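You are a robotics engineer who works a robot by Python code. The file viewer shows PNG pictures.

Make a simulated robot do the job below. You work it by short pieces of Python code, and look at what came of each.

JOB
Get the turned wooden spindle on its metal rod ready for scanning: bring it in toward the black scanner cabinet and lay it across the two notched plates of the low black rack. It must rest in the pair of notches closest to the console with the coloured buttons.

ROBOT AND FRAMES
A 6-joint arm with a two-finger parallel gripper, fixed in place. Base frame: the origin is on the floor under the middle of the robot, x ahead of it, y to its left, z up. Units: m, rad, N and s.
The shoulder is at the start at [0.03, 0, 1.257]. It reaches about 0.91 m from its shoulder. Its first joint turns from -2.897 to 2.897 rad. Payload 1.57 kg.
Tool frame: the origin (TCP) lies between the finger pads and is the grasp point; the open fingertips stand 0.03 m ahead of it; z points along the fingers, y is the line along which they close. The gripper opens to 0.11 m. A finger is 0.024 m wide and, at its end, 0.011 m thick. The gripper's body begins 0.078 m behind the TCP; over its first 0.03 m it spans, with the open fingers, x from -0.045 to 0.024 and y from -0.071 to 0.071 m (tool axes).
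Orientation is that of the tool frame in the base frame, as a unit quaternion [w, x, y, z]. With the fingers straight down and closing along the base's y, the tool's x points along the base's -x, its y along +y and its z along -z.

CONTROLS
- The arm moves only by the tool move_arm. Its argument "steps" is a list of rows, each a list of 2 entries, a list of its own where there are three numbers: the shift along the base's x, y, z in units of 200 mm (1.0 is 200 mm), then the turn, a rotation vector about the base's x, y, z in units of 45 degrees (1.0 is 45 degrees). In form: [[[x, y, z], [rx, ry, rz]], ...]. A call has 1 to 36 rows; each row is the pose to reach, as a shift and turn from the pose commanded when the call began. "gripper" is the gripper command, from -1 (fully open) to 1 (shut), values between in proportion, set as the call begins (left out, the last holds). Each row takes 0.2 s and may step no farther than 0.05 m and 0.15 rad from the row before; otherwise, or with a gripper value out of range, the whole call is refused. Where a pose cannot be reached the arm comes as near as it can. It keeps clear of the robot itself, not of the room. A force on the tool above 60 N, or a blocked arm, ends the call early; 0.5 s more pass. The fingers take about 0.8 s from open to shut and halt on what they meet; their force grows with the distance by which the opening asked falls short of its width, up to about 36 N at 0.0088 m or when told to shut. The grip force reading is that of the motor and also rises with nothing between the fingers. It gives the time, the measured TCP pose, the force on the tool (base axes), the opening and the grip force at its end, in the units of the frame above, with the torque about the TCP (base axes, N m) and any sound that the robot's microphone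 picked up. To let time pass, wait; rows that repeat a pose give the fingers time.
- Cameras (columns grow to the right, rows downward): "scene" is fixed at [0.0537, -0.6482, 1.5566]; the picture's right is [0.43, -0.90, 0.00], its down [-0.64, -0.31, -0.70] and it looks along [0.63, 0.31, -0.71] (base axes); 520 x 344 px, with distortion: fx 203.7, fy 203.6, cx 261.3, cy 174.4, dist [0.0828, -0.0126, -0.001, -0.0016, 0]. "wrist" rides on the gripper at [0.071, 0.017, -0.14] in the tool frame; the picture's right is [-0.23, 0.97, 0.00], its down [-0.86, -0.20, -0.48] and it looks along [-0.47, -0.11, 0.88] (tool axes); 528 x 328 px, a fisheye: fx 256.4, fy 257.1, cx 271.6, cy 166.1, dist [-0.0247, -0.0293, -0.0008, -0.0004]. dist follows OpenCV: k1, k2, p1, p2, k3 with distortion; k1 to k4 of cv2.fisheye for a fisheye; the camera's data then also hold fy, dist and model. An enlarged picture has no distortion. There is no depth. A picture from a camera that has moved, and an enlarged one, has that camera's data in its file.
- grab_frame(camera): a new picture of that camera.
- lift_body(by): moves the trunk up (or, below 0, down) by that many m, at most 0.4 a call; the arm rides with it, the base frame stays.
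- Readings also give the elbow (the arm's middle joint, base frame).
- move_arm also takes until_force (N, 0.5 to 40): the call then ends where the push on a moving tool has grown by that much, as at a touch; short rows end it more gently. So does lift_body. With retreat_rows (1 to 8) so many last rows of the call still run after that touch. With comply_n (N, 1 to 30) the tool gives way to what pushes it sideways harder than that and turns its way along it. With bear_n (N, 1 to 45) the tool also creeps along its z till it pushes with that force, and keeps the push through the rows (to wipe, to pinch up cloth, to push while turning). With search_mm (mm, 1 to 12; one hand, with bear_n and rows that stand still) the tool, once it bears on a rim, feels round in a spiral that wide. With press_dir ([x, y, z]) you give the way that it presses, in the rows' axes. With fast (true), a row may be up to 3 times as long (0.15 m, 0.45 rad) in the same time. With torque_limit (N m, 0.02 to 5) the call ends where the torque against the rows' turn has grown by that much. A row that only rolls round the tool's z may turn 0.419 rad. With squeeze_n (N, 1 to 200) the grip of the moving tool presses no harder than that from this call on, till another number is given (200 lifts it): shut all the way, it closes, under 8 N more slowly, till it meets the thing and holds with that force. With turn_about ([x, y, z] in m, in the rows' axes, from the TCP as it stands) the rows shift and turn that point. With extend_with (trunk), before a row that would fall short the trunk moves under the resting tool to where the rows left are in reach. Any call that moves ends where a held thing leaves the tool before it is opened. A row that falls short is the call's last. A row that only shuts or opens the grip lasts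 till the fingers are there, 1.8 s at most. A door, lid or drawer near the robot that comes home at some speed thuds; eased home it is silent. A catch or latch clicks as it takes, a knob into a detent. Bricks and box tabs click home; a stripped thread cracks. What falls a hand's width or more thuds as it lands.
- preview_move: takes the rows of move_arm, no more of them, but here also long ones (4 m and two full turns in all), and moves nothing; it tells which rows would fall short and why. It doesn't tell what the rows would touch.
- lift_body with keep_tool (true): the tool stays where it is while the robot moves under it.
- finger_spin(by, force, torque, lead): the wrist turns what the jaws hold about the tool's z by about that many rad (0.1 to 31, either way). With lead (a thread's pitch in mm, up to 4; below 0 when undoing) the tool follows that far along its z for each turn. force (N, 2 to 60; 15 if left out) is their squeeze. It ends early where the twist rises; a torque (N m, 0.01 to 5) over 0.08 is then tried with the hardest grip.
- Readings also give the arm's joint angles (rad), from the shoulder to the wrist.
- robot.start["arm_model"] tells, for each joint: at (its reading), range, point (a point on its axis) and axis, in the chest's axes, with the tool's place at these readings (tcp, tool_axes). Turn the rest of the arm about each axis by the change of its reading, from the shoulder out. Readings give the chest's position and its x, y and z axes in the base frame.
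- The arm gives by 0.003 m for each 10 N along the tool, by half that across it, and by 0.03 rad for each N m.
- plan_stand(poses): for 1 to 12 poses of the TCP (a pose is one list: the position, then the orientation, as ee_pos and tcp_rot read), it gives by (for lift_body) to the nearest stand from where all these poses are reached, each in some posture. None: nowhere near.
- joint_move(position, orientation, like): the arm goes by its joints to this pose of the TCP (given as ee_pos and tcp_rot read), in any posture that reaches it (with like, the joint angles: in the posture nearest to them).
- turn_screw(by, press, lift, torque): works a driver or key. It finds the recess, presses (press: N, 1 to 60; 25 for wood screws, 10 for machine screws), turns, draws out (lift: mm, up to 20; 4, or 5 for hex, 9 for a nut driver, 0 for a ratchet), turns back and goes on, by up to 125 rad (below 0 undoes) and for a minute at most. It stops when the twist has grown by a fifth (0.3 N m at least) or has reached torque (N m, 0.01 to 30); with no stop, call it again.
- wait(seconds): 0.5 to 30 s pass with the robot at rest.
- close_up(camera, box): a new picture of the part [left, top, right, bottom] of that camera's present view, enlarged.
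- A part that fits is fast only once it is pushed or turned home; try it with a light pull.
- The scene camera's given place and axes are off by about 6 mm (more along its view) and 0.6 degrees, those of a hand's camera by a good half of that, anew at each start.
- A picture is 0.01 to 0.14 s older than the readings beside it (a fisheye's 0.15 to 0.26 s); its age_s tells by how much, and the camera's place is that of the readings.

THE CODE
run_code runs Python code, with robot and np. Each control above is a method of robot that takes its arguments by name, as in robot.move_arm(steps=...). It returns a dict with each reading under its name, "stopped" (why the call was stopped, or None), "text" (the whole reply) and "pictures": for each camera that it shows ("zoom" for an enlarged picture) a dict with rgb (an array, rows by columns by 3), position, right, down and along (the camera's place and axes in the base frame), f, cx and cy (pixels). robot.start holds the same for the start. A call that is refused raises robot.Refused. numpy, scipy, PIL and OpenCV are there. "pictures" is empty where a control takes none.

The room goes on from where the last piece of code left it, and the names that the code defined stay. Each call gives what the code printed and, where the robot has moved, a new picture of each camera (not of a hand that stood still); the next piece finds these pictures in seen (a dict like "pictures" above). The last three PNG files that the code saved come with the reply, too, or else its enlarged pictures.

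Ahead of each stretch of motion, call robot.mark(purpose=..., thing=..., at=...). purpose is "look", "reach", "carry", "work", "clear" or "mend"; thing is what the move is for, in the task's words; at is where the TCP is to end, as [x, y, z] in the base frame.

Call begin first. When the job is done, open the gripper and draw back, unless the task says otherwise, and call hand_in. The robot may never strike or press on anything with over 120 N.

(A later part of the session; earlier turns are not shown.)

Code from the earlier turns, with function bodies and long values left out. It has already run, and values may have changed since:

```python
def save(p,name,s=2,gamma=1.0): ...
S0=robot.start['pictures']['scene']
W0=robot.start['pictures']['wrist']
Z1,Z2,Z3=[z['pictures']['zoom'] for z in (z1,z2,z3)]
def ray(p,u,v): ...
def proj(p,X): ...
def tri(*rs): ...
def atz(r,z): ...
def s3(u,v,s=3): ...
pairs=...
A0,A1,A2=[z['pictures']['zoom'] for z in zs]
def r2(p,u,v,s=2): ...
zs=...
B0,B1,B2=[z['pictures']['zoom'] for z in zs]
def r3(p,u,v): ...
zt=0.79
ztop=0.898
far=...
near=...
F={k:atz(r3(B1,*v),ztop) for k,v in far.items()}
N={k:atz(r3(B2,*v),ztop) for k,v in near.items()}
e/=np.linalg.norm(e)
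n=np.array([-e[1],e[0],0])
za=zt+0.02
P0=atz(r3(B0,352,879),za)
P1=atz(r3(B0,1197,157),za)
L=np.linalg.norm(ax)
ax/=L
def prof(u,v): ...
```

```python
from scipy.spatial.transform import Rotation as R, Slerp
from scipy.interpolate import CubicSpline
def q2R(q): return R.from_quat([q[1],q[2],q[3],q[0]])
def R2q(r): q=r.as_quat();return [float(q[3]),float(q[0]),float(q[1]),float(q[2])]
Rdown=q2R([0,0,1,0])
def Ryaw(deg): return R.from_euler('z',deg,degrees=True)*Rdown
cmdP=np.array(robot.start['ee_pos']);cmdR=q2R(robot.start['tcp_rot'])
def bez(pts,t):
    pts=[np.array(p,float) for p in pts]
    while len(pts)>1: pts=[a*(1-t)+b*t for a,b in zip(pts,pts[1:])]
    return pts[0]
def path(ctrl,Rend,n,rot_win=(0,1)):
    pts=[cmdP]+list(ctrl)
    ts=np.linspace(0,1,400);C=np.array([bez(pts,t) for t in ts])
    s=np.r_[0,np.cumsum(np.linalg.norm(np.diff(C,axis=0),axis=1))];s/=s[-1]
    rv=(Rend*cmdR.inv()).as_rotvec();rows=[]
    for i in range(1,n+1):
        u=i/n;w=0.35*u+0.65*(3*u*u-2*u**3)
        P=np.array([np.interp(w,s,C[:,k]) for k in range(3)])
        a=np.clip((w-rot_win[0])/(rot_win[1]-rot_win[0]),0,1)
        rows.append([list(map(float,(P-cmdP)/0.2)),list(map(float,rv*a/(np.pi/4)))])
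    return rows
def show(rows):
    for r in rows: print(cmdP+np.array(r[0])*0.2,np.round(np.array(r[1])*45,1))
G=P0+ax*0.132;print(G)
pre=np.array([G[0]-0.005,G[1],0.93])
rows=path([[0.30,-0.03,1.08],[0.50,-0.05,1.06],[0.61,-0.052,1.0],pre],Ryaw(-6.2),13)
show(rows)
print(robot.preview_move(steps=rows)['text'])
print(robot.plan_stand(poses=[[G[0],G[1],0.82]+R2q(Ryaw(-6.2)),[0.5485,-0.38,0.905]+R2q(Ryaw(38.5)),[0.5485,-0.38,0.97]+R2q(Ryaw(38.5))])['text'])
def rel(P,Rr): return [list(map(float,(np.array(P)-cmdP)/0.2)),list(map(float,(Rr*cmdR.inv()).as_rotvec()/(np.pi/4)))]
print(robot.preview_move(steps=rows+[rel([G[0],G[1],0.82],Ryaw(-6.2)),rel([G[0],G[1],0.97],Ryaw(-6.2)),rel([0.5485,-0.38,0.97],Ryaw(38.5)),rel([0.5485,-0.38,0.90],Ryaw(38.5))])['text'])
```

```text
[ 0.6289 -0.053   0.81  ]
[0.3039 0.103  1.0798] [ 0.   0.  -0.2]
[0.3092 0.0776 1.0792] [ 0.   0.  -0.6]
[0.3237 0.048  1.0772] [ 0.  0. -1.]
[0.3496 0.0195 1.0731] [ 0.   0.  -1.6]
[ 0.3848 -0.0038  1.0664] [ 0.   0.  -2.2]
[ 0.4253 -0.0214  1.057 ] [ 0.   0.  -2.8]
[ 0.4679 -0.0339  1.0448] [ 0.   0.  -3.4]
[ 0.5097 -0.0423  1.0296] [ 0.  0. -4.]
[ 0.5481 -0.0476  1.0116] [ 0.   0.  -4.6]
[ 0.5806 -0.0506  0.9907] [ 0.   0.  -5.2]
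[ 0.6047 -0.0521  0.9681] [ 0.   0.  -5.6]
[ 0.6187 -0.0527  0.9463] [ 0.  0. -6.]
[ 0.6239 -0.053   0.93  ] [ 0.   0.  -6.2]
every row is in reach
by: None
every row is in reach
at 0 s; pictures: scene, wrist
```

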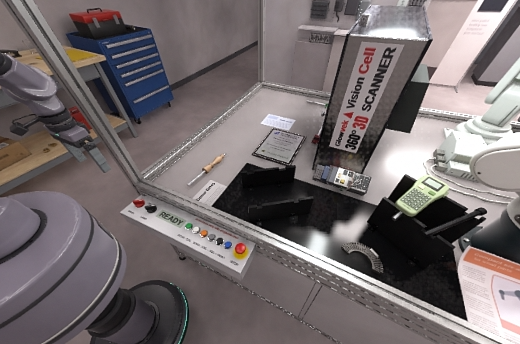

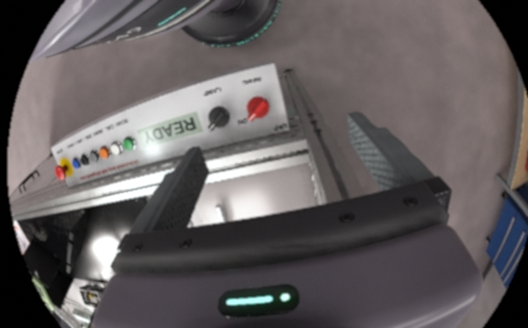

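```python
for P,yw in [([G[0],G[1],0.82],-6.2),([0.5485,-0.38,0.905],38.5),([0.5485,-0.38,0.97],38.5),([0.53,-0.38,0.905],38.5),([0.56,-0.39,0.905],38.5)]:
    print(P,robot.plan_stand(poses=[list(map(float,P))+R2q(Ryaw(yw))])['text'],'|',robot.preview_move(steps=rows+[rel(P,Ryaw(yw))])['text'])
for dx in (0.01,0.02,0.03,0.04):
    print(dx,robot.preview_move(steps=rows+[rel([0.5485+dx,-0.38-dx*.7,0.9],Ryaw(38.5))])['text'])
```

```text
[np.float64(0.6289485904265213), np.float64(-0.05296344573875809), 0.82] by: -0.2 | every row is in reach
[0.5485, -0.38, 0.905] by: None | every row is in reach
[0.5485, -0.38, 0.97] by: None | every row is in reach
[0.53, -0.38, 0.905] by: -0.1 | every row is in reach
[0.56, -0.39, 0.905] by: None | would fall short: row 14 (row 14: the arm is stretched; short by 0.005 m and 0.017 rad; the last pose is in reach with the trunk moved by -0.05 m; with extend_with the robot looks for a place from which the rows are in reach)
0.01 every row is in reach
0.02 would fall short: row 14 (row 14: the arm is stretched; short by 0.026 m and 0.052 rad; no clear posture reaches the last pose from here; it does with the tool turned by [-0.401, -0.332, 0.0] rad about the base axes; with extend_with the robot looks for a place from which the rows are in reach)
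0.03 would fall short: row 14 (row 14: the arm is stretched; short by 0.053 m and 0.122 rad; no clear posture reaches the last pose from here; it does with the tool turned by [-0.401, -0.332, 0.0] rad about the base axes; with extend_with the robot looks for a place from which the rows are in reach)
0.04 would fall short: row 14 (row 14: the arm is stretched; short by 0.077 m and 0.175 rad; no clear posture reaches the last pose from here; it does with the tool turned by [-0.401, -0.332, 0.0] rad about the base axes; with extend_with the robot looks for a place from which the rows are in reach)
at 0 s; pictures: scene, wrist
```

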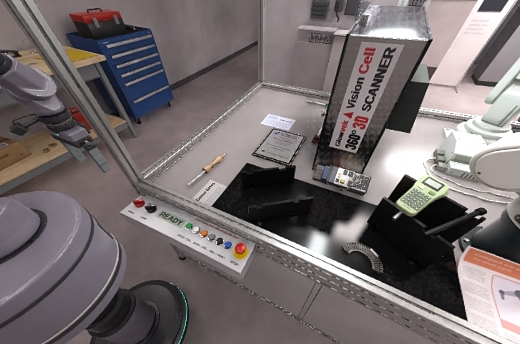

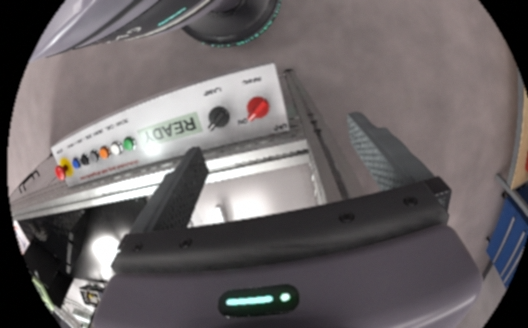

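```python
def go(rows,**kw):
    global cmdP,cmdR
    r=robot.move_arm(steps=rows,**kw)
    if r['stopped'] is None:
        cmdP=cmdP+np.array(rows[-1][0])*0.2;cmdR=R.from_rotvec(np.array(rows[-1][1])*np.pi/4)*cmdR
    else:
        cmdP=np.array(r['ee_pos']);cmdR=q2R(r['tcp_rot'])
    print(r['text']);return r
robot.mark(purpose='reach',thing='turned wooden spindle on its metal rod',at=list(map(float,pre)))
r1=go(rows,gripper=-0.55)
```

```text
t: 3.1
ee_pos: [0.6218, -0.0538, 0.9303]
tcp_rot: [-0.001, 0.055, 0.998, -0.001]
force: [0.3, 0.3, -0.6]
moment: [0.0, 0.0, 0.04]
width: 0.0852
finger_force: 0.0
joint angles: [0.091, 1.185, 0.0, 1.098, -0.272, 1.007, -0.246]
elbow: [0.3599, -0.0297, 1.3537]
joints allow a turn about the tool's z of: [3.142, -2.618]
trunk travel left (down, up): [-0.25, 0.34]
chest position: [-0.0004, 0.0001, 1.2572]
chest axes: [[1.0, 0.0, 0.0002], [0.0, 1.0, 0.0], [-0.0002, 0.0, 1.0]]
at 3 s; pictures: scene, wrist
```

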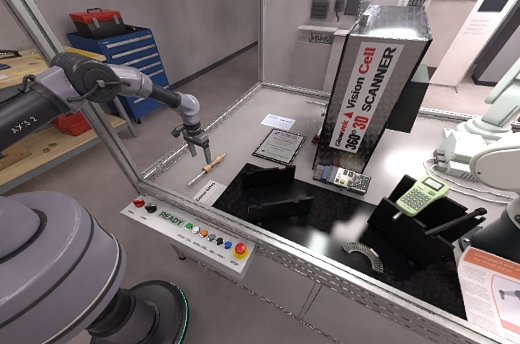

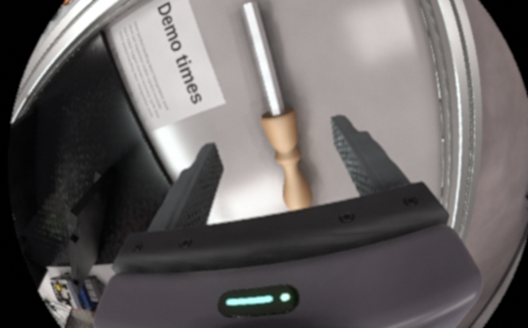

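```python
W1=seen['wrist'];S1=seen['scene']
print({k:v for k,v in W1.items() if k!='rgb'})
zs=[robot.close_up(camera='wrist',box=[130,0,370,220]),robot.close_up(camera='wrist',box=[30,130,190,290]),robot.close_up(camera='scene',box=[165,115,255,205])]
C0,C1,C2=[z['pictures']['zoom'] for z in zs]
for i,p in enumerate((C0,C1,C2)):
    print({k:(v if k!='rgb' else v.shape) for k,v in p.items()}); save(p,f'c{i}.png',3,[1,.5,1][i])
```

```text
{'position': array([ 0.5541, -0.0302,  1.0708]), 'right': array([ 0.3326,  0.9431, -0.0028]), 'down': array([ 0.8293, -0.291 ,  0.4771]), 'along': array([ 0.4491, -0.161 , -0.8789]), 'f': 256.4, 'cx': 271.6, 'cy': 166.1, 'fy': 257.1, 'dist': array([-0.0247, -0.0293, -0.0008, -0.0004]), 'model': 'fisheye', 'age_s': 0.173}
{'position': array([ 0.5541, -0.0302,  1.0708]), 'right': array([ 0.3326,  0.9431, -0.0028]), 'down': array([ 0.8293, -0.291 ,  0.4771]), 'along': array([ 0.4491, -0.161 , -0.8789]), 'f': 410.4, 'cx': 324.4, 'cy': 404.0, 'age_s': 0.173, 'rgb': (528, 528, 3)}
{'position': array([ 0.5541, -0.0302,  1.0708]), 'right': array([ 0.3326,  0.9431, -0.0028]), 'down': array([ 0.8293, -0.291 ,  0.4771]), 'along': array([ 0.4491, -0.161 , -0.8789]), 'f': 221.9, 'cx': 475.7, 'cy': 52.0, 'age_s': 0.173, 'rgb': (528, 528, 3)}
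{'position': array([ 0.0537, -0.6482,  1.5566]), 'right': array([ 0.435 , -0.9004,  0.    ]), 'down': array([-0.6407, -0.3095, -0.7026]), 'along': array([ 0.6326,  0.3056, -0.7116]), 'f': 788.4, 'cx': 454.7, 'cy': 228.2, 'age_s': 0.03, 'rgb': (347, 520, 3)}
at 3 s; pictures: c0.png, c1.png, c2.png
```

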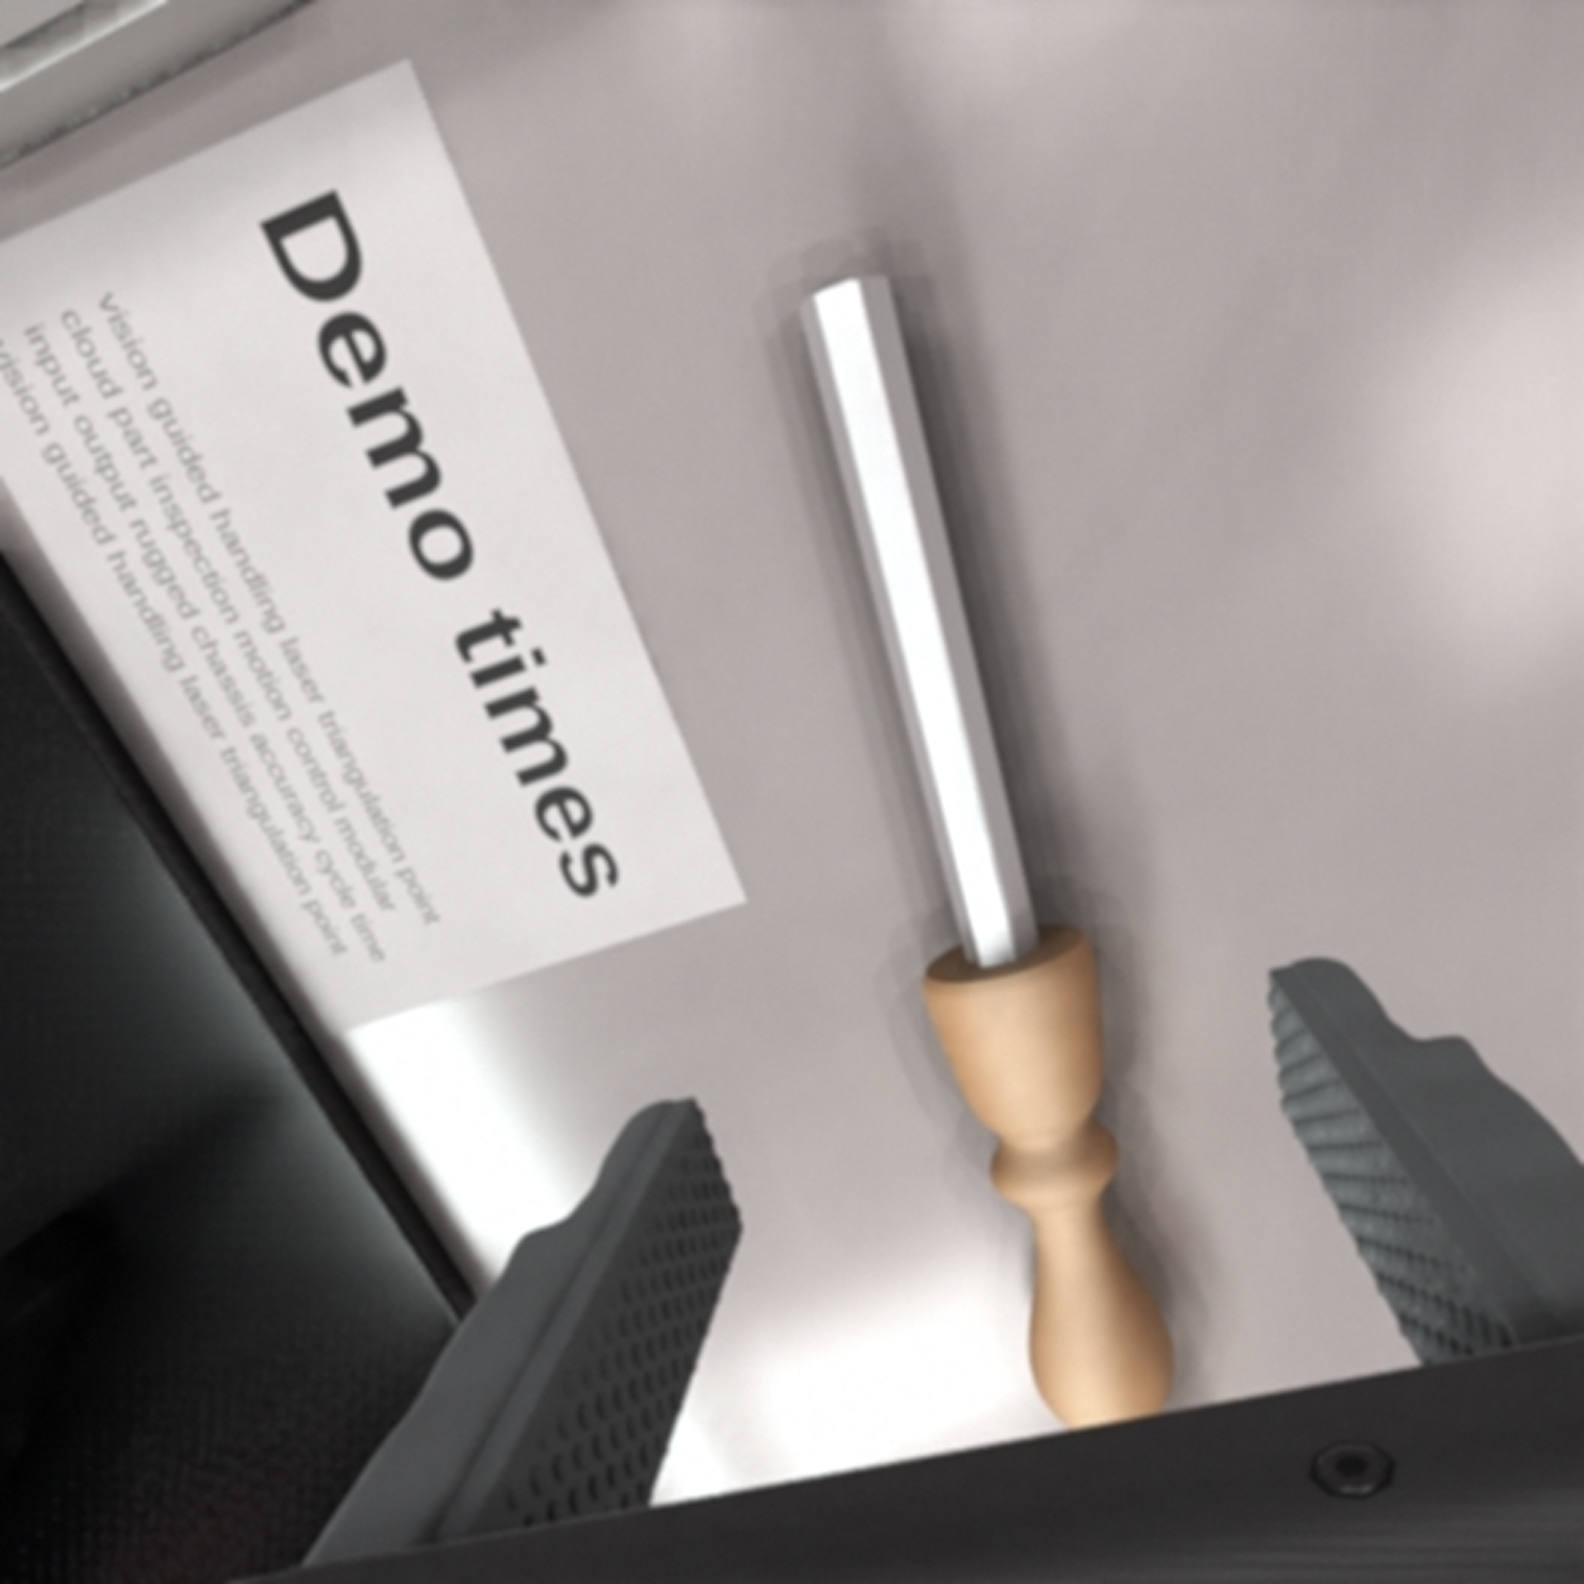

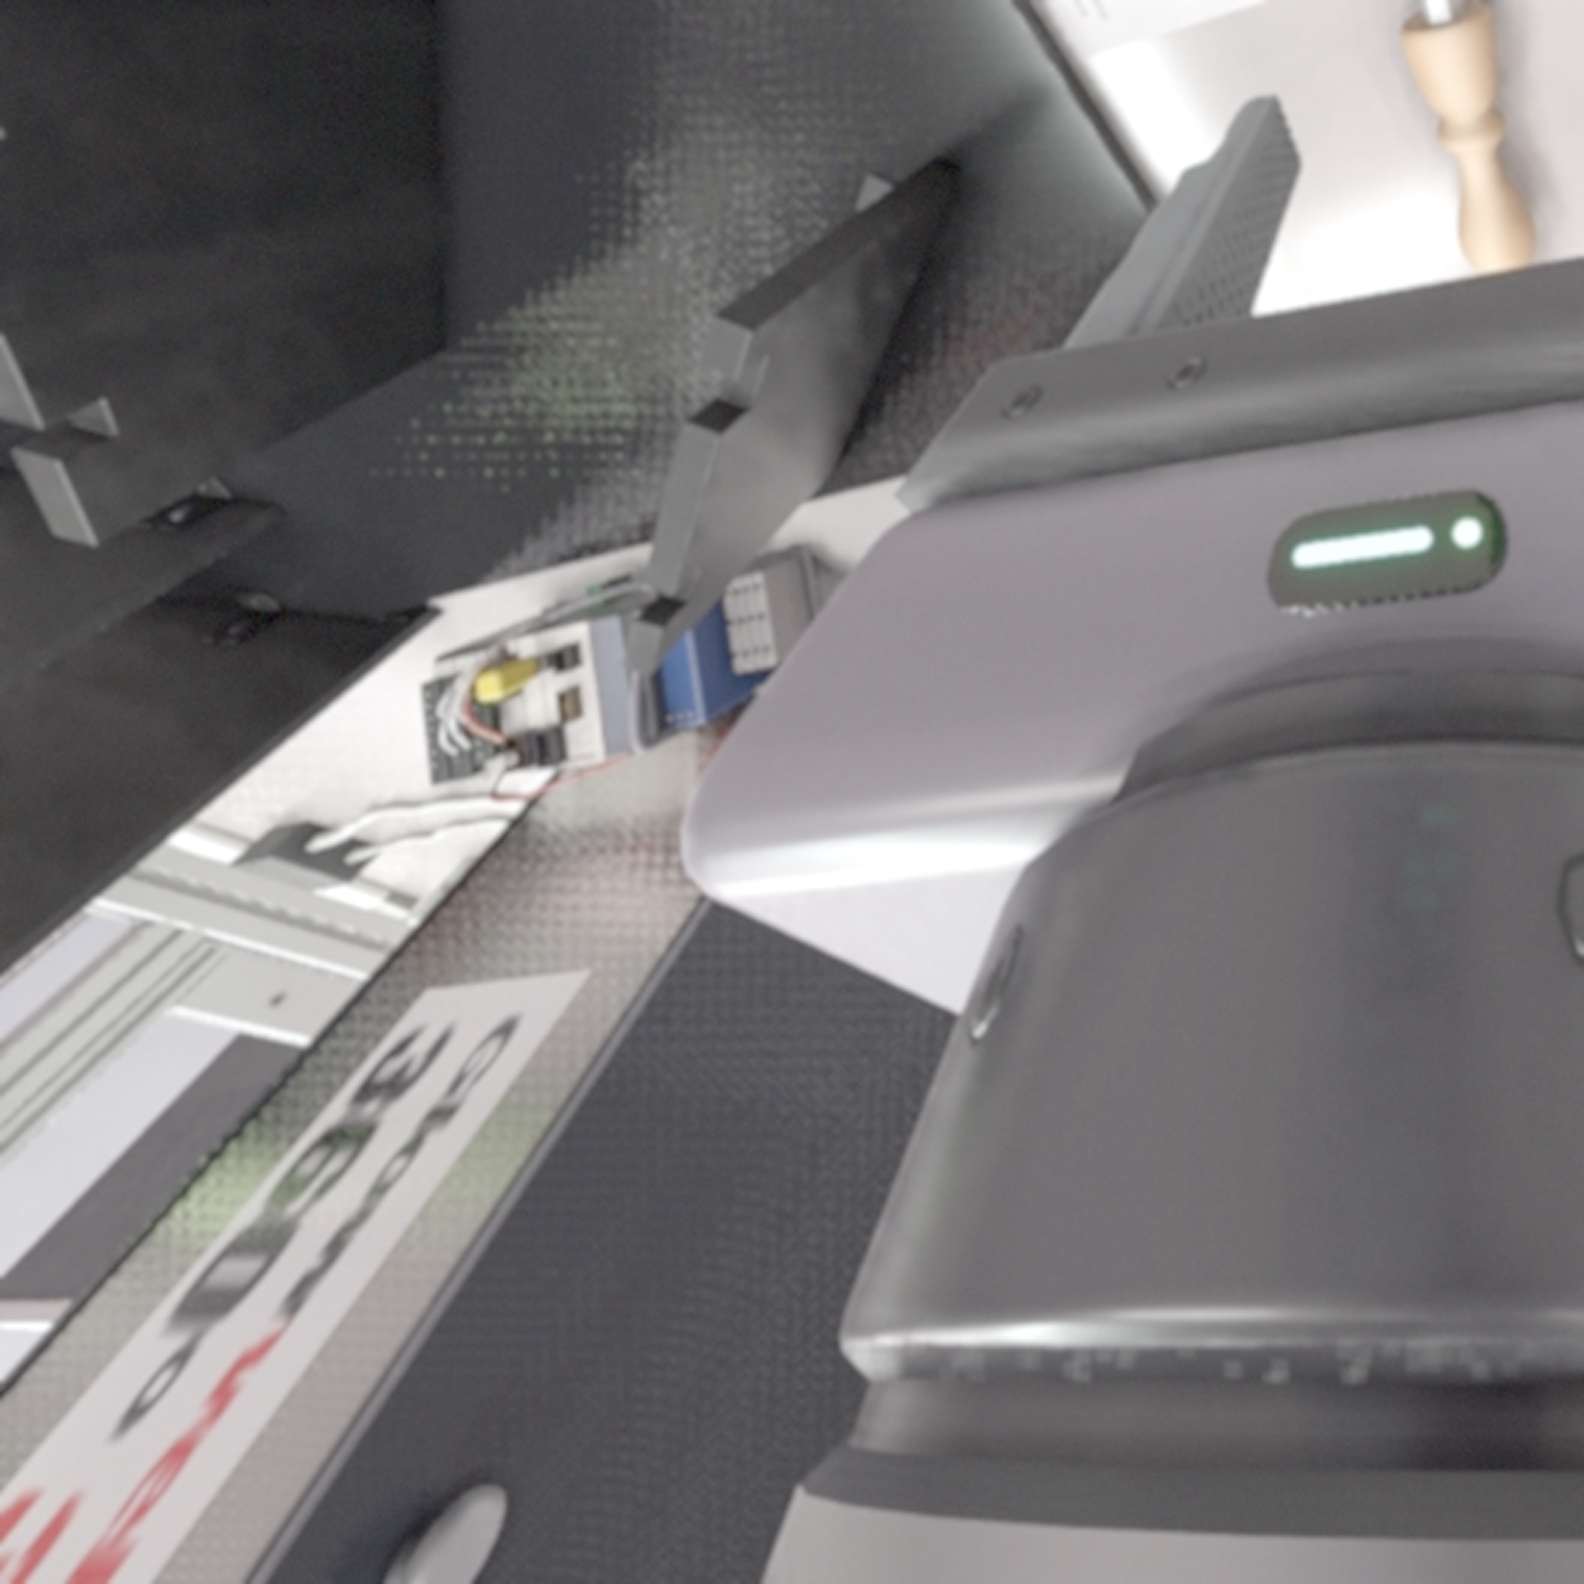

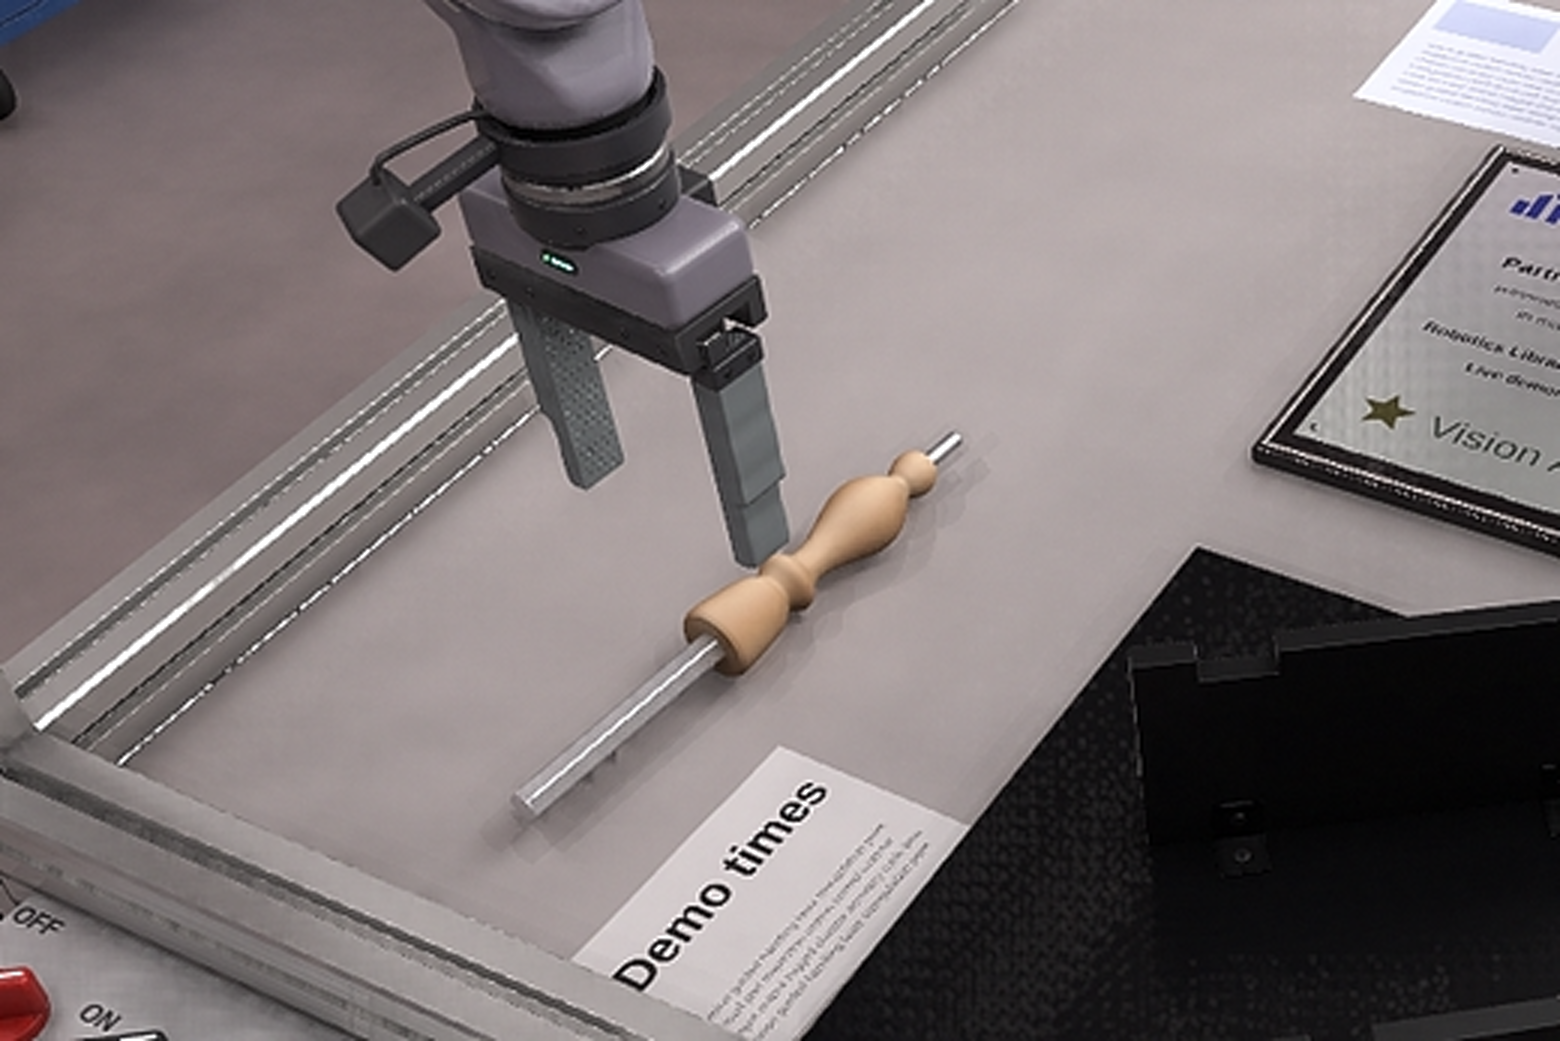

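```python
from scipy.optimize import least_squares
T0=(np.array(robot.start['ee_pos']),q2R(robot.start['tcp_rot']))
T1=(np.array(r1['ee_pos']),q2R(r1['tcp_rot']))
def corr(p,x,T):
    q=dict(p)
    if T is None: dR=R.from_rotvec(x[3:6]);dp=x[0:3]
    else: dR=R.from_rotvec(T[1].apply(x[9:12]));dp=T[1].apply(x[6:9])
    q['position']=np.array(p['position'])+dp
    for k in ('right','down','along'): q[k]=dR.apply(np.array(p[k]))
    return q
obs=[] # name, pic, T, uv, sigma(px of the pic)
def add(nm,p,T,u,v,s,sig=1.0): obs.append((nm,p,T,np.array(s3(u,v,s)),sig))
for k,(a,b) in pairs.items():
    if k in('rodend','cornerFR'):continue
    add(k,S0,None,*a,3,0.7);add(k,W0,T0,*b,3,1.0)
add('post1',A0,T0,795,265,2,2);add('post1',A1,None,303,392,2,2)
add('post2',A0,T0,810,388,2,2);add('post2',A1,None,385,326,2,2)
add('rk',A0,T0,500,140,2,1.5);add('rk',A1,None,355,573,2,1.5)
add('bk',A0,T0,275,190,2,1.5);add('bk',A1,None,489,637,2,1.5)
add('paper',B0,None,854,759,3);add('paper',C0,T1,746,903,3,0.7)
add('rod',B0,None,352,879,3,1.5);add('rod',C0,T1,846,293,3,1.5);add('rod',A0,T0,312,634,2,2)
add('base',B0,None,722,565,3,2);add('base',C0,T1,1009,953,3,1.5)
for k,v in far.items(): add('F'+k,B1,None,*v,3)
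for k,v in near.items(): add('N'+k,B2,None,*v,3)
for k,v in {'FL_f':(718,316),'FL_b':(750,330),'Fn1b_f':(688,421),'Fn1b_b':(720,433),'Fn2b_f':(638,617),'Fn2b_b':(665,627),'Nn2b_f':(12,453),'Nn2b_b':(63,460),'NR_f':(53,537),'NR_b':(97,545),'Nn2a_b':(42,427)}.items(): add(k,C1,T1,*v,3,1.5)
known={}
w=0.0852/2
for nm,loc in {'f1':(0.012,-w,0.03),'f2':(-0.012,-w,0.03),'f3':(0.012,w,0.03),'f4':(-0.012,w,0.03),'f5':(0.012,-w-0.011,0.03),'f6':(-0.012,-w-0.011,0.03)}.items(): known[nm]=T1[0]+T1[1].apply(loc)
add('f1',C0,T1,693,1099,3,2.5);add('f2',C0,T1,742,1228,3,2.5);add('f3',C0,T1,1270,972,3,2.5);add('f4',C0,T1,1282,1100,3,3)
add('f3',C2,None,587,490,3,1.5);add('f4',C2,None,623,463,3,1.5);add('f5',C2,None,752,567,3,1.5);add('f6',C2,None,790,540,3,1.5)
def solve(verbose=True):
    from collections import Counter
    cnt=Counter(o[0] for o in obs);names=[k for k in cnt if cnt[k]>1 and k not in known]
    X0=[tri(*[ray(o[1],*o[3]) for o in obs if o[0]==k])[0] for k in names]
    use=[o for o in obs if o[0] in names or o[0] in known]
    sg=np.array([.005]*3+[.008]*3+[.003]*3+[.005]*3)
    def res(x):
        out=[x[:12]/sg];pts=dict(zip(names,x[12:].reshape(-1,3)));pts.update(known)
        for nm,p,T,uv,s in use: out.append((proj(corr(p,x,T),pts[nm])[0]-uv)/s)
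        return np.concatenate(out)
    s=least_squares(res,np.r_[np.zeros(12),np.ravel(X0)],x_scale=0.001,loss='soft_l1',f_scale=1.5)
    pts=dict(zip(names,s.x[12:].reshape(-1,3)))
    if verbose:
        print('x',s.x[:12],s.cost)
        rr=res(s.x)[12:].reshape(-1,2)
        print('big',[(o[0],np.round(r,1)) for o,r in zip(use,rr) if np.abs(r).max()>1.3])
        for k in names: print(k,pts[k])
    return s.x[:12],pts
xc,pts=solve()
```

```text
x [-0.0017 -0.0025  0.0059 -0.0011 -0.0113 -0.0021  0.0026 -0.0011  0.0004
 -0.0005  0.0004 -0.0005] 10.20570576502862
big [('f4', array([0. , 2.1]))]
red [0.3335 0.0881 0.8117]
black [0.3339 0.0196 0.8099]
green [ 0.3351 -0.1836  0.8047]
orange [ 0.3356 -0.2591  0.8051]
blue [ 0.3367 -0.3729  0.8009]
stop [ 0.3368 -0.4298  0.8258]
cornerFL [0.271  0.1295 0.7956]
post1 [0.3964 0.1543 0.8411]
post2 [0.4373 0.1521 0.8427]
rk [0.3447 0.0771 0.8243]
bk [0.3446 0.0071 0.8236]
paper [ 0.6    -0.1026  0.7971]
rod [ 0.509  -0.0394  0.8162]
base [ 0.6255 -0.0499  0.814 ]
FL_f [ 0.6115 -0.285   0.9136]
FL_b [ 0.6199 -0.2789  0.9151]
Fn1b_f [ 0.6445 -0.3326  0.9139]
Fn1b_b [ 0.6539 -0.3266  0.915 ]
Fn2b_f [ 0.732  -0.4559  0.9137]
Fn2b_b [ 0.741  -0.4498  0.9143]
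Nn2a_b [ 0.5727 -0.5481  0.9132]
Nn2b_f [ 0.577  -0.5724  0.9139]
Nn2b_b [ 0.5866 -0.5657  0.9127]
NR_f [ 0.6116 -0.6194  0.9141]
NR_b [ 0.621  -0.6131  0.9132]
at 3 s; pictures: none, as the robot has not moved
```

```python
B0c=corr(B0,xc,None);C0c=corr(C0,xc,T1)
print('bulge',tri(r3(B0c,1035,292),r3(C0c,1101,1360)))
print('bead',tri(r3(B0c,869,438),r3(C0c,1054,1163)))
print('neck1',tri(r3(B0c,902,412),r3(C0c,1069,1222)))
for z in (0.812,0.814,0.816): print('tip',atz(r3(B0c,1197,157),z))
P0=pts['rod'];Pb=pts['base'];P1=atz(r3(B0c,1197,157),0.813)
ax=P1-P0;L=np.linalg.norm(ax);ax/=L;print(L,ax,np.degrees(np.arctan2(ax[1],ax[0])),(Pb-P0)@ax)
def prof(p,u,v):
    X,er=tri(r3(p,u,v),(P0,ax));return round(float((X-P0)@ax),4),round(er[0]*2,4)
for pt in [(500,709),(540,777),(668,512),(770,622),(740,458),(850,555),(810,428),(873,495),(825,395),(915,480),(880,385),(925,438),(930,320),(1010,392),(985,245),(1085,340),(1068,231),(1106,273),(1090,193),(1155,250),(1140,187),(1158,207)]:
    print(pt,prof(B0c,*pt))
for pt in [(803,310),(888,277),(962,940),(1036,925),(924,985),(1095,945),(948,1060),(1103,1030),(975,1108),(1100,1095),(991,1172),(1116,1155),(1030,1360),(1173,1360)]:
    print('w',pt,prof(C0c,*pt))
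```

```text
bulge (array([ 0.7347, -0.062 ,  0.8154]), [0.002406400526862579, 0.0024064005268625323])
bead (array([ 0.6755, -0.0559,  0.8152]), [0.00014034635946527223, 0.00014034635946545506])
neck1 (array([ 0.6898, -0.0567,  0.8144]), [0.0018199022974885403, 0.0018199022974887595])
tip [ 0.804  -0.0658  0.812 ]
tip [ 0.802  -0.0674  0.814 ]
tip [ 0.8    -0.0689  0.816 ]
0.2951985028618436 [ 0.9957 -0.0921 -0.011 ] -5.287097168889105 0.11691387119518315
(500, 709) (0.0514, 0.007)
(540, 777) (0.0472, 0.0101)
(668, 512) (0.1153, 0.0166)
(770, 622) (0.1154, 0.0176)
(740, 458) (0.1387, 0.0156)
(850, 555) (0.1429, 0.0181)
(810, 428) (0.1581, 0.0105)
(873, 495) (0.1585, 0.0111)
(825, 395) (0.1671, 0.0141)
(915, 480) (0.1697, 0.0149)
(880, 385) (0.1803, 0.0076)
(925, 438) (0.1797, 0.0089)
(930, 320) (0.2029, 0.0118)
(1010, 392) (0.2062, 0.0139)
(985, 245) (0.2291, 0.0171)
(1085, 340) (0.2325, 0.0163)
(1068, 231) (0.2504, 0.0067)
(1106, 273) (0.2506, 0.0072)
(1090, 193) (0.2629, 0.0104)
(1155, 250) (0.2663, 0.0108)
(1140, 187) (0.2757, 0.0035)
(1158, 207) (0.2758, 0.0032)
w (803, 310) (0.0006, 0.0078)
w (888, 277) (-0.0003, 0.0073)
w (962, 940) (0.1113, 0.0087)
w (1036, 925) (0.1122, 0.0071)
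w (924, 985) (0.1183, 0.0189)
w (1095, 945) (0.1192, 0.0183)
w (948, 1060) (0.1361, 0.0183)
w (1103, 1030) (0.1383, 0.0162)
w (975, 1108) (0.1489, 0.0153)
w (1100, 1095) (0.1534, 0.0126)
w (991, 1172) (0.1654, 0.0157)
w (1116, 1155) (0.169, 0.0132)
w (1030, 1360) (0.219, 0.0188)
w (1173, 1360) (0.2293, 0.0162)
at 3 s; pictures: none, as the robot has not moved
```

```python
def sync(r):
    global cmdP,cmdR
    cmdP=np.array(r['ee_pos']);cmdR=q2R(r['tcp_rot'])
sync(r1)
G=np.array([0.6394,-0.0519,0.8315])
rows=path([[0.638,-0.052,0.90],[G[0],G[1],0.87],G],Ryaw(-5.6),6)
show(rows)
robot.mark(purpose='reach',thing='turned wooden spindle on its metal rod',at=list(map(float,G)))
r2_=go(rows,gripper=-0.15)
```

```text
[ 0.6265 -0.0533  0.9206] [ 0.  -0.   0.1]
[ 0.6326 -0.0526  0.9035] [ 0.  -0.   0.2]
[ 0.6369 -0.0521  0.8822] [ 0.1 -0.1  0.4]
[ 0.6389 -0.052   0.8604] [ 0.1 -0.1  0.5]
[ 0.6393 -0.0519  0.8423] [ 0.1 -0.1  0.6]
[ 0.6394 -0.0519  0.8315] [ 0.1 -0.1  0.7]
t: 4.7
ee_pos: [0.6423, -0.0511, 0.8316]
tcp_rot: [0.0, 0.05, 0.999, 0.001]
force: [-0.2, -0.3, 0.3]
moment: [-0.02, 0.03, 0.02]
width: 0.0633
finger_force: 0.0
joint angles: [0.084, 1.496, 0.0, 0.757, -0.278, 1.038, -0.262]
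elbow: [0.3757, -0.0299, 1.2435]
joints allow a turn about the tool's z of: [3.142, -2.618]
trunk travel left (down, up): [-0.25, 0.34]
chest position: [0.0, 0.0001, 1.2572]
chest axes: [[1.0, 0.0, -0.0001], [0.0, 1.0, 0.0], [0.0001, 0.0, 1.0]]
at 5 s; pictures: scene, wrist
```

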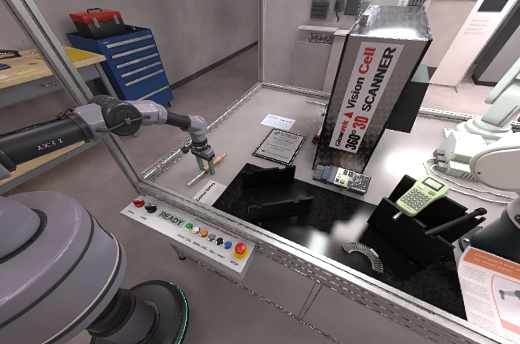

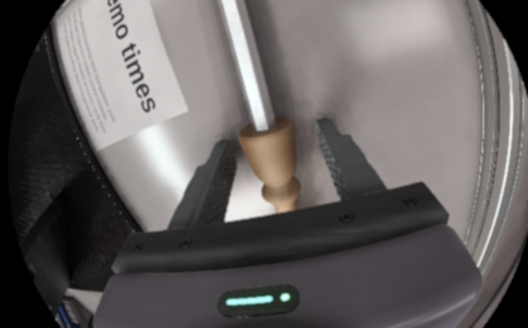

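```python
T2=(np.array(r2_['ee_pos']),q2R(r2_['tcp_rot']))
zs=[robot.close_up(camera='wrist',box=[130,0,370,220]),robot.close_up(camera='scene',box=[180,140,240,192])]
D0,D1=[z['pictures']['zoom'] for z in zs]
save(D0,'d0.png',3);save(D1,'d1.png',3)
print(proj(corr(D0,xc,T2),np.array([pts['base'],pts['paper'],pts['rod']]))*3+1)
```

```text
[[ 951.1187 1031.6701]
 [ 551.1116  945.0871]
 [ 629.5896 -160.9615]]
at 5 s; pictures: d0.png, d1.png
```

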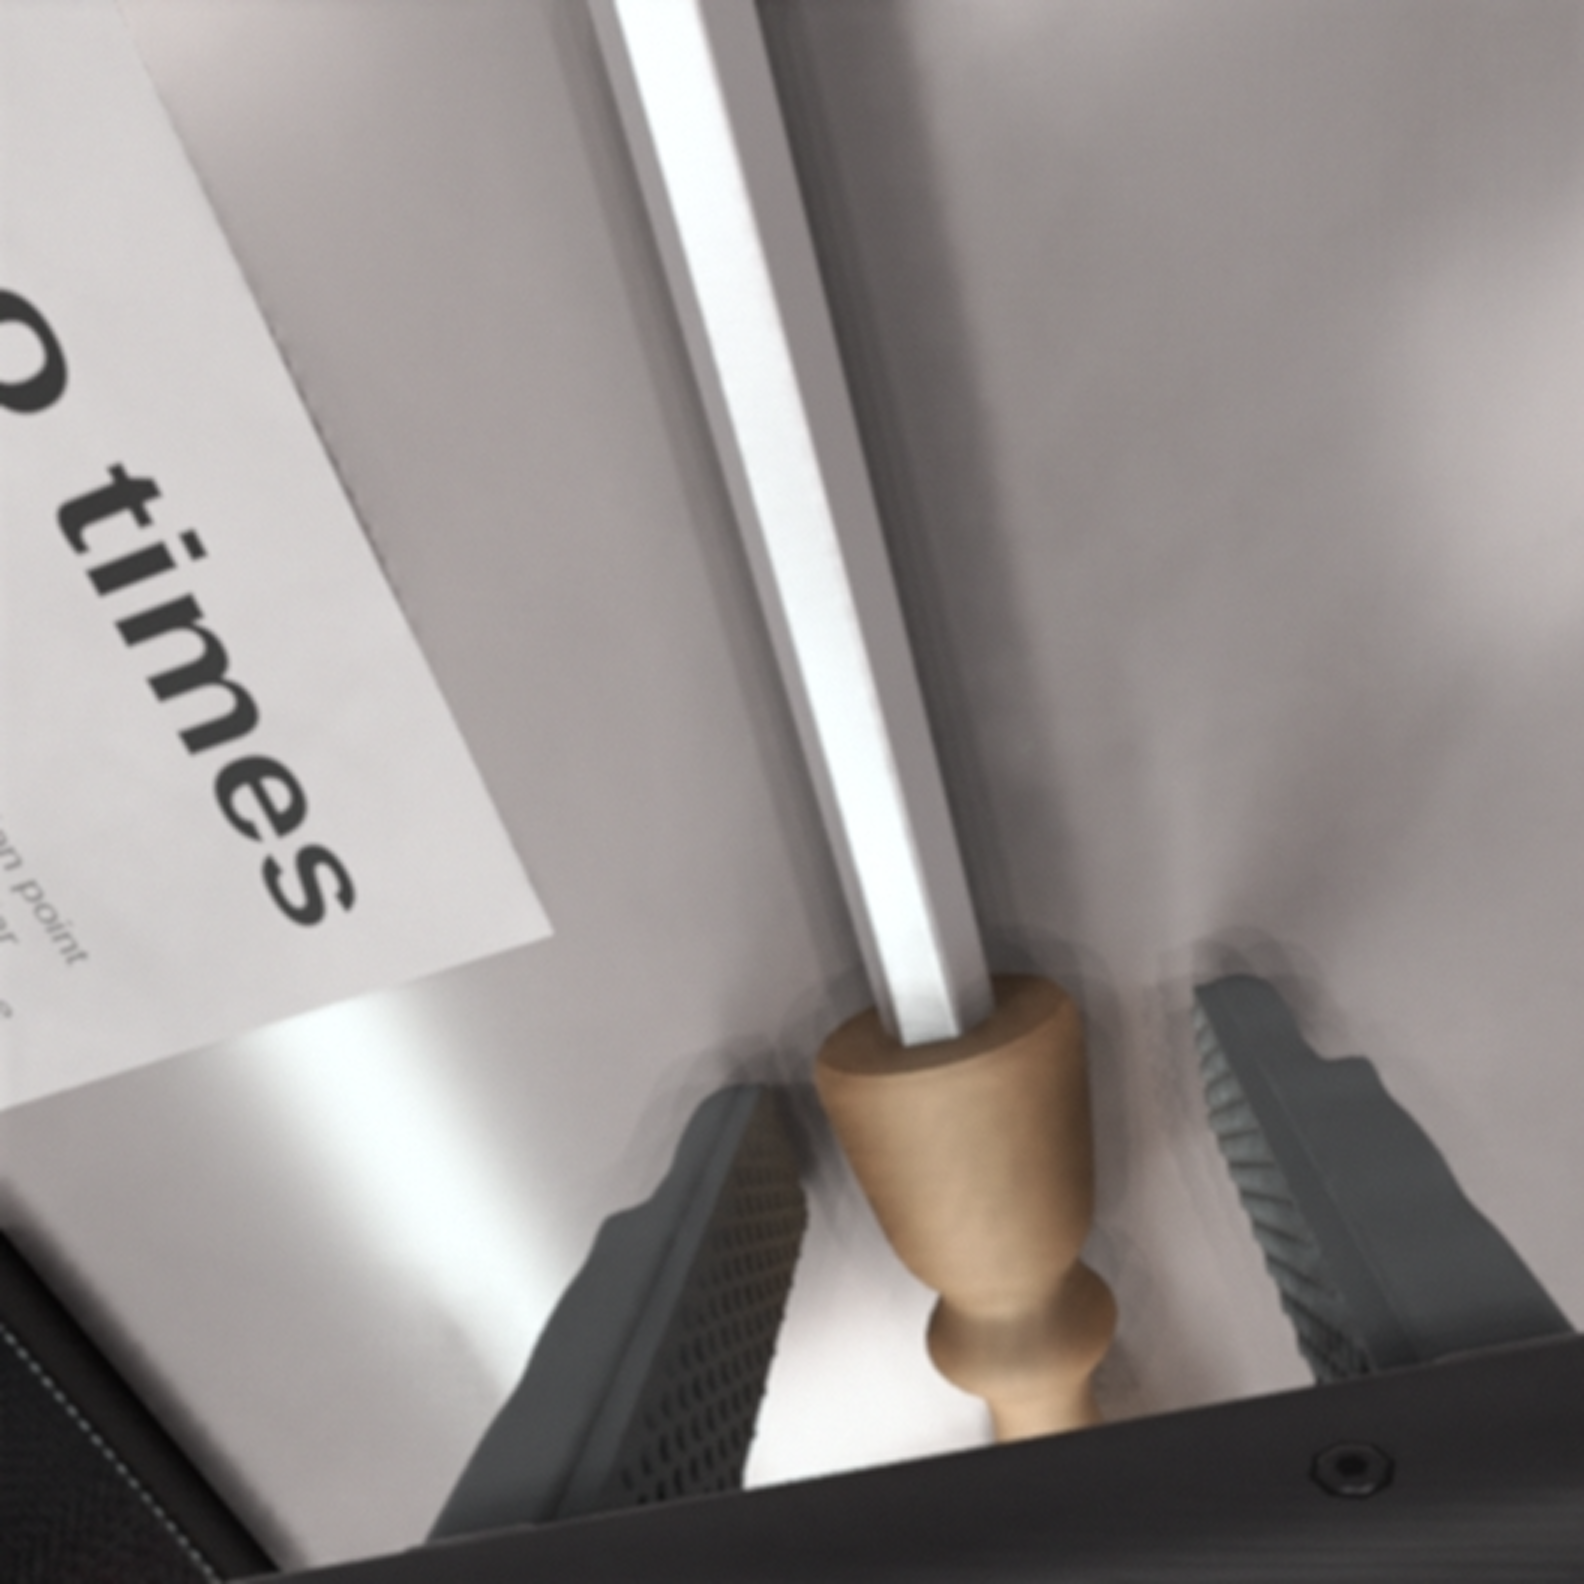

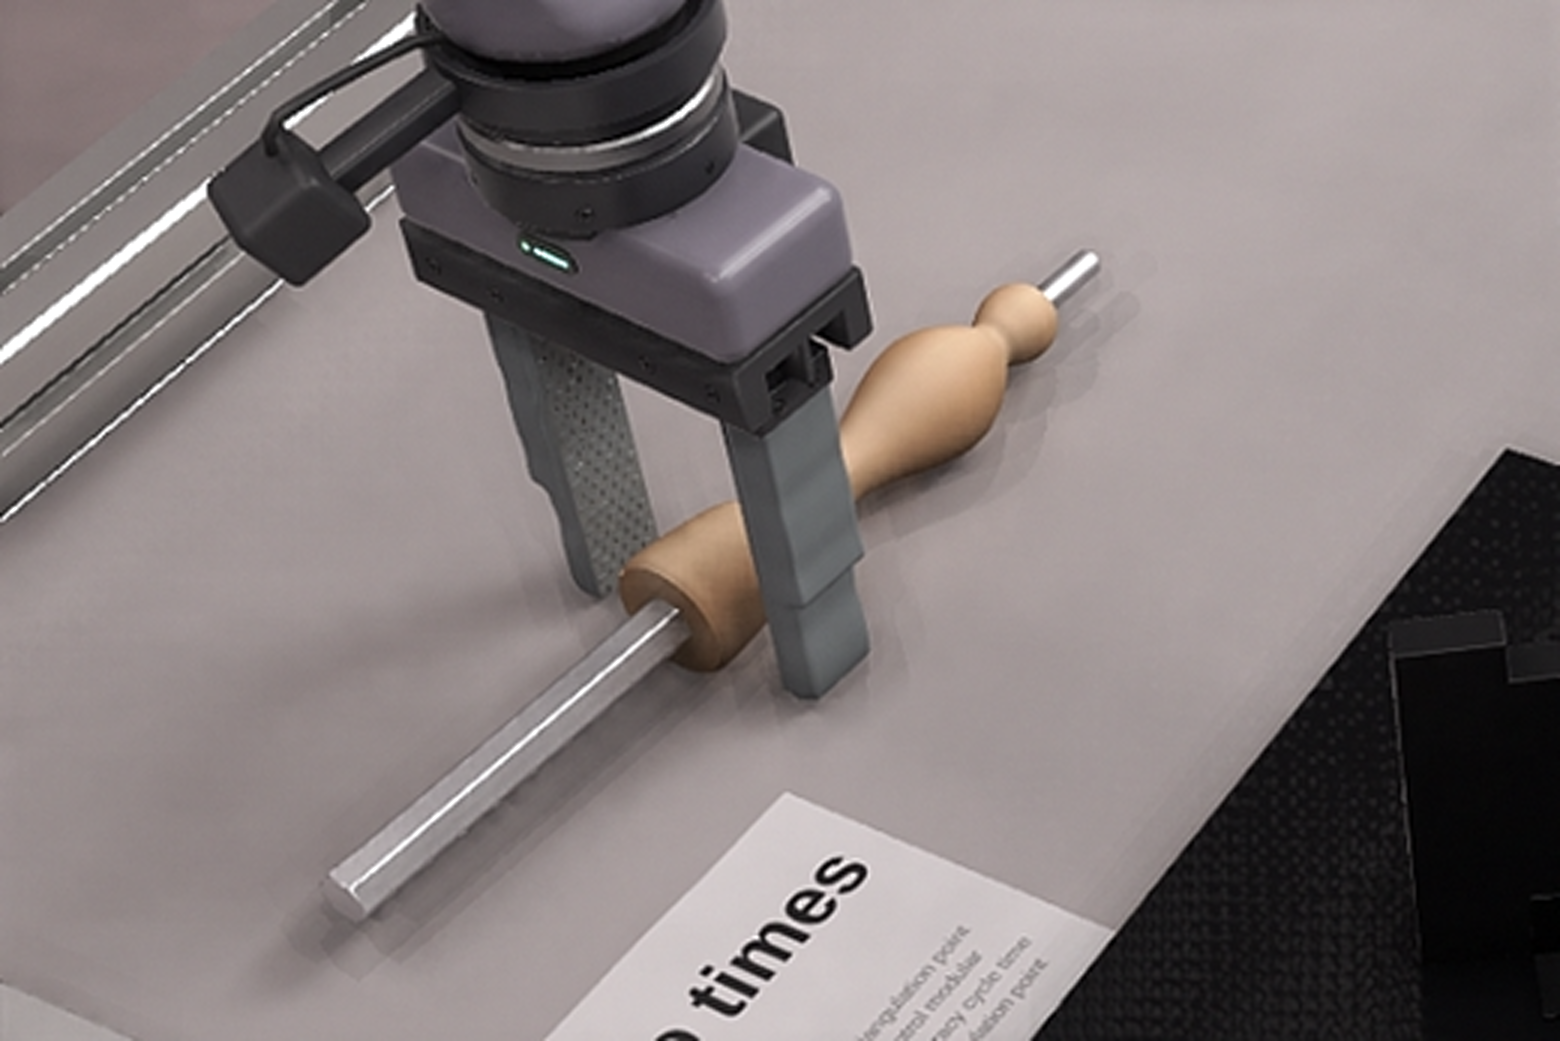

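```python
add('paper',D0,T2,553,933,3,0.7);add('base',D0,T2,944,1022,3,1.5)
cmdP=np.array([0.6415,-0.0511,0.8312]);cmdR=Ryaw(-5.6)
G=np.array([0.640,-0.0524,0.8312])
robot.mark(purpose='reach',thing='turned wooden spindle on its metal rod',at=list(map(float,G)))
r3_=go([rel(G,cmdR)]*4,gripper=1)
```

```text
t: 5.9
ee_pos: [0.6402, -0.0526, 0.8314]
tcp_rot: [0.001, 0.048, 0.999, 0.001]
force: [0.3, 0.4, -0.1]
mean force: [-0.16, -0.44, 0.41]
moment: [0.01, -0.01, -0.04]
width: 0.0354
finger_force: 35.7
joint angles: [0.087, 1.489, 0.0, 0.773, -0.272, 1.026, -0.267]
elbow: [0.3726, -0.0297, 1.248]
joints allow a turn about the tool's z of: [3.142, -2.618]
trunk travel left (down, up): [-0.25, 0.34]
chest position: [-0.0001, 0.0001, 1.2572]
chest axes: [[1.0, 0.0, 0.0], [0.0, 1.0, 0.0], [0.0, 0.0, 1.0]]
at 6 s; pictures: scene, wrist
```

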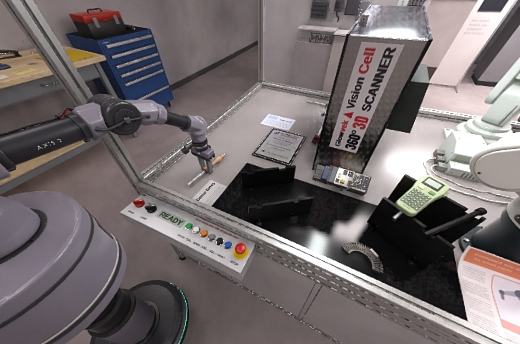

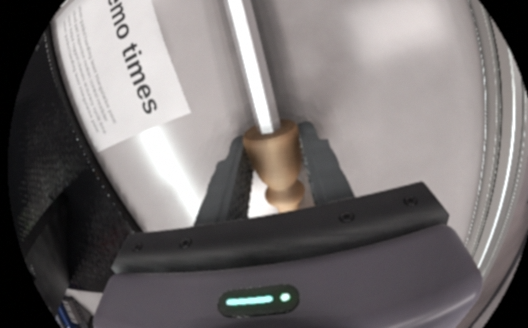

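```python
T3=(np.array(r3_['ee_pos']),q2R(r3_['tcp_rot']))
E0=robot.close_up(camera='wrist',box=[130,0,370,220])['pictures']['zoom']
E1=robot.close_up(camera='scene',box=[180,140,240,192])['pictures']['zoom']
save(E0,'e0.png',3);save(E1,'e1.png',3)
xc,pts=solve()
def notches(ztop):
    B1c=corr(B1,xc,None);B2c=corr(B2,xc,None)
    F={k:atz(r3(B1c,*v),ztop) for k,v in far.items()};N={k:atz(r3(B2c,*v),ztop) for k,v in near.items()}
    ks=['n1a_f','n1a_b','n1b_f','n1b_b']
    return F,N,np.mean([F[k] for k in ks],0),np.mean([N[k] for k in ks],0)
F,N,cf,cn=notches(0.914)
d=cf-cn;print(cf,cn,np.linalg.norm(d),np.degrees(np.arctan2(d[1],d[0])))
for P in (F,N):
    e=P['R_f']-P['L_f'];print(np.linalg.norm(e),np.degrees(np.arctan2(e[1],e[0]))+90)
```

```text
x [-0.0012 -0.0036  0.0096 -0.0018 -0.0078 -0.002   0.0016 -0.0013 -0.0004
 -0.0017  0.0061 -0.0006] 13.487184234122923
big [('paper', array([ 0.3, -2.3])), ('f4', array([-0.1,  1.9]))]
red [0.3321 0.0884 0.8121]
black [0.3325 0.02   0.8102]
green [ 0.3339 -0.1835  0.8044]
orange [ 0.3344 -0.2591  0.8046]
blue [ 0.3356 -0.3732  0.8001]
stop [ 0.3359 -0.4303  0.8249]
cornerFL [0.2694 0.1298 0.7962]
post1 [0.395  0.1546 0.8415]
post2 [0.436  0.1524 0.8428]
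rk [0.3433 0.0774 0.8247]
bk [0.3433 0.0074 0.8238]
paper [ 0.599  -0.1023  0.796 ]
rod [ 0.5083 -0.0392  0.8155]
base [ 0.6244 -0.0503  0.8138]
FL_f [ 0.6114 -0.2854  0.9132]
FL_b [ 0.6198 -0.2792  0.9147]
Fn1b_f [ 0.6446 -0.333   0.9133]
Fn1b_b [ 0.654  -0.327   0.9144]
Fn2b_f [ 0.7326 -0.4567  0.9125]
Fn2b_b [ 0.7416 -0.4506  0.9131]
Nn2a_b [ 0.5729 -0.5491  0.9126]
Nn2b_f [ 0.5772 -0.5736  0.9133]
Nn2b_b [ 0.5868 -0.5669  0.912 ]
NR_f [ 0.612  -0.6207  0.9133]
NR_b [ 0.6215 -0.6144  0.9123]
[ 0.6395 -0.3167  0.914 ] [ 0.484  -0.4395  0.914 ] 0.19811862227296614 38.30531870797958
0.25698554148865377 35.111765221788914
0.2649168049356997 36.45314587115305
at 6 s; pictures: e0.png, e1.png
```

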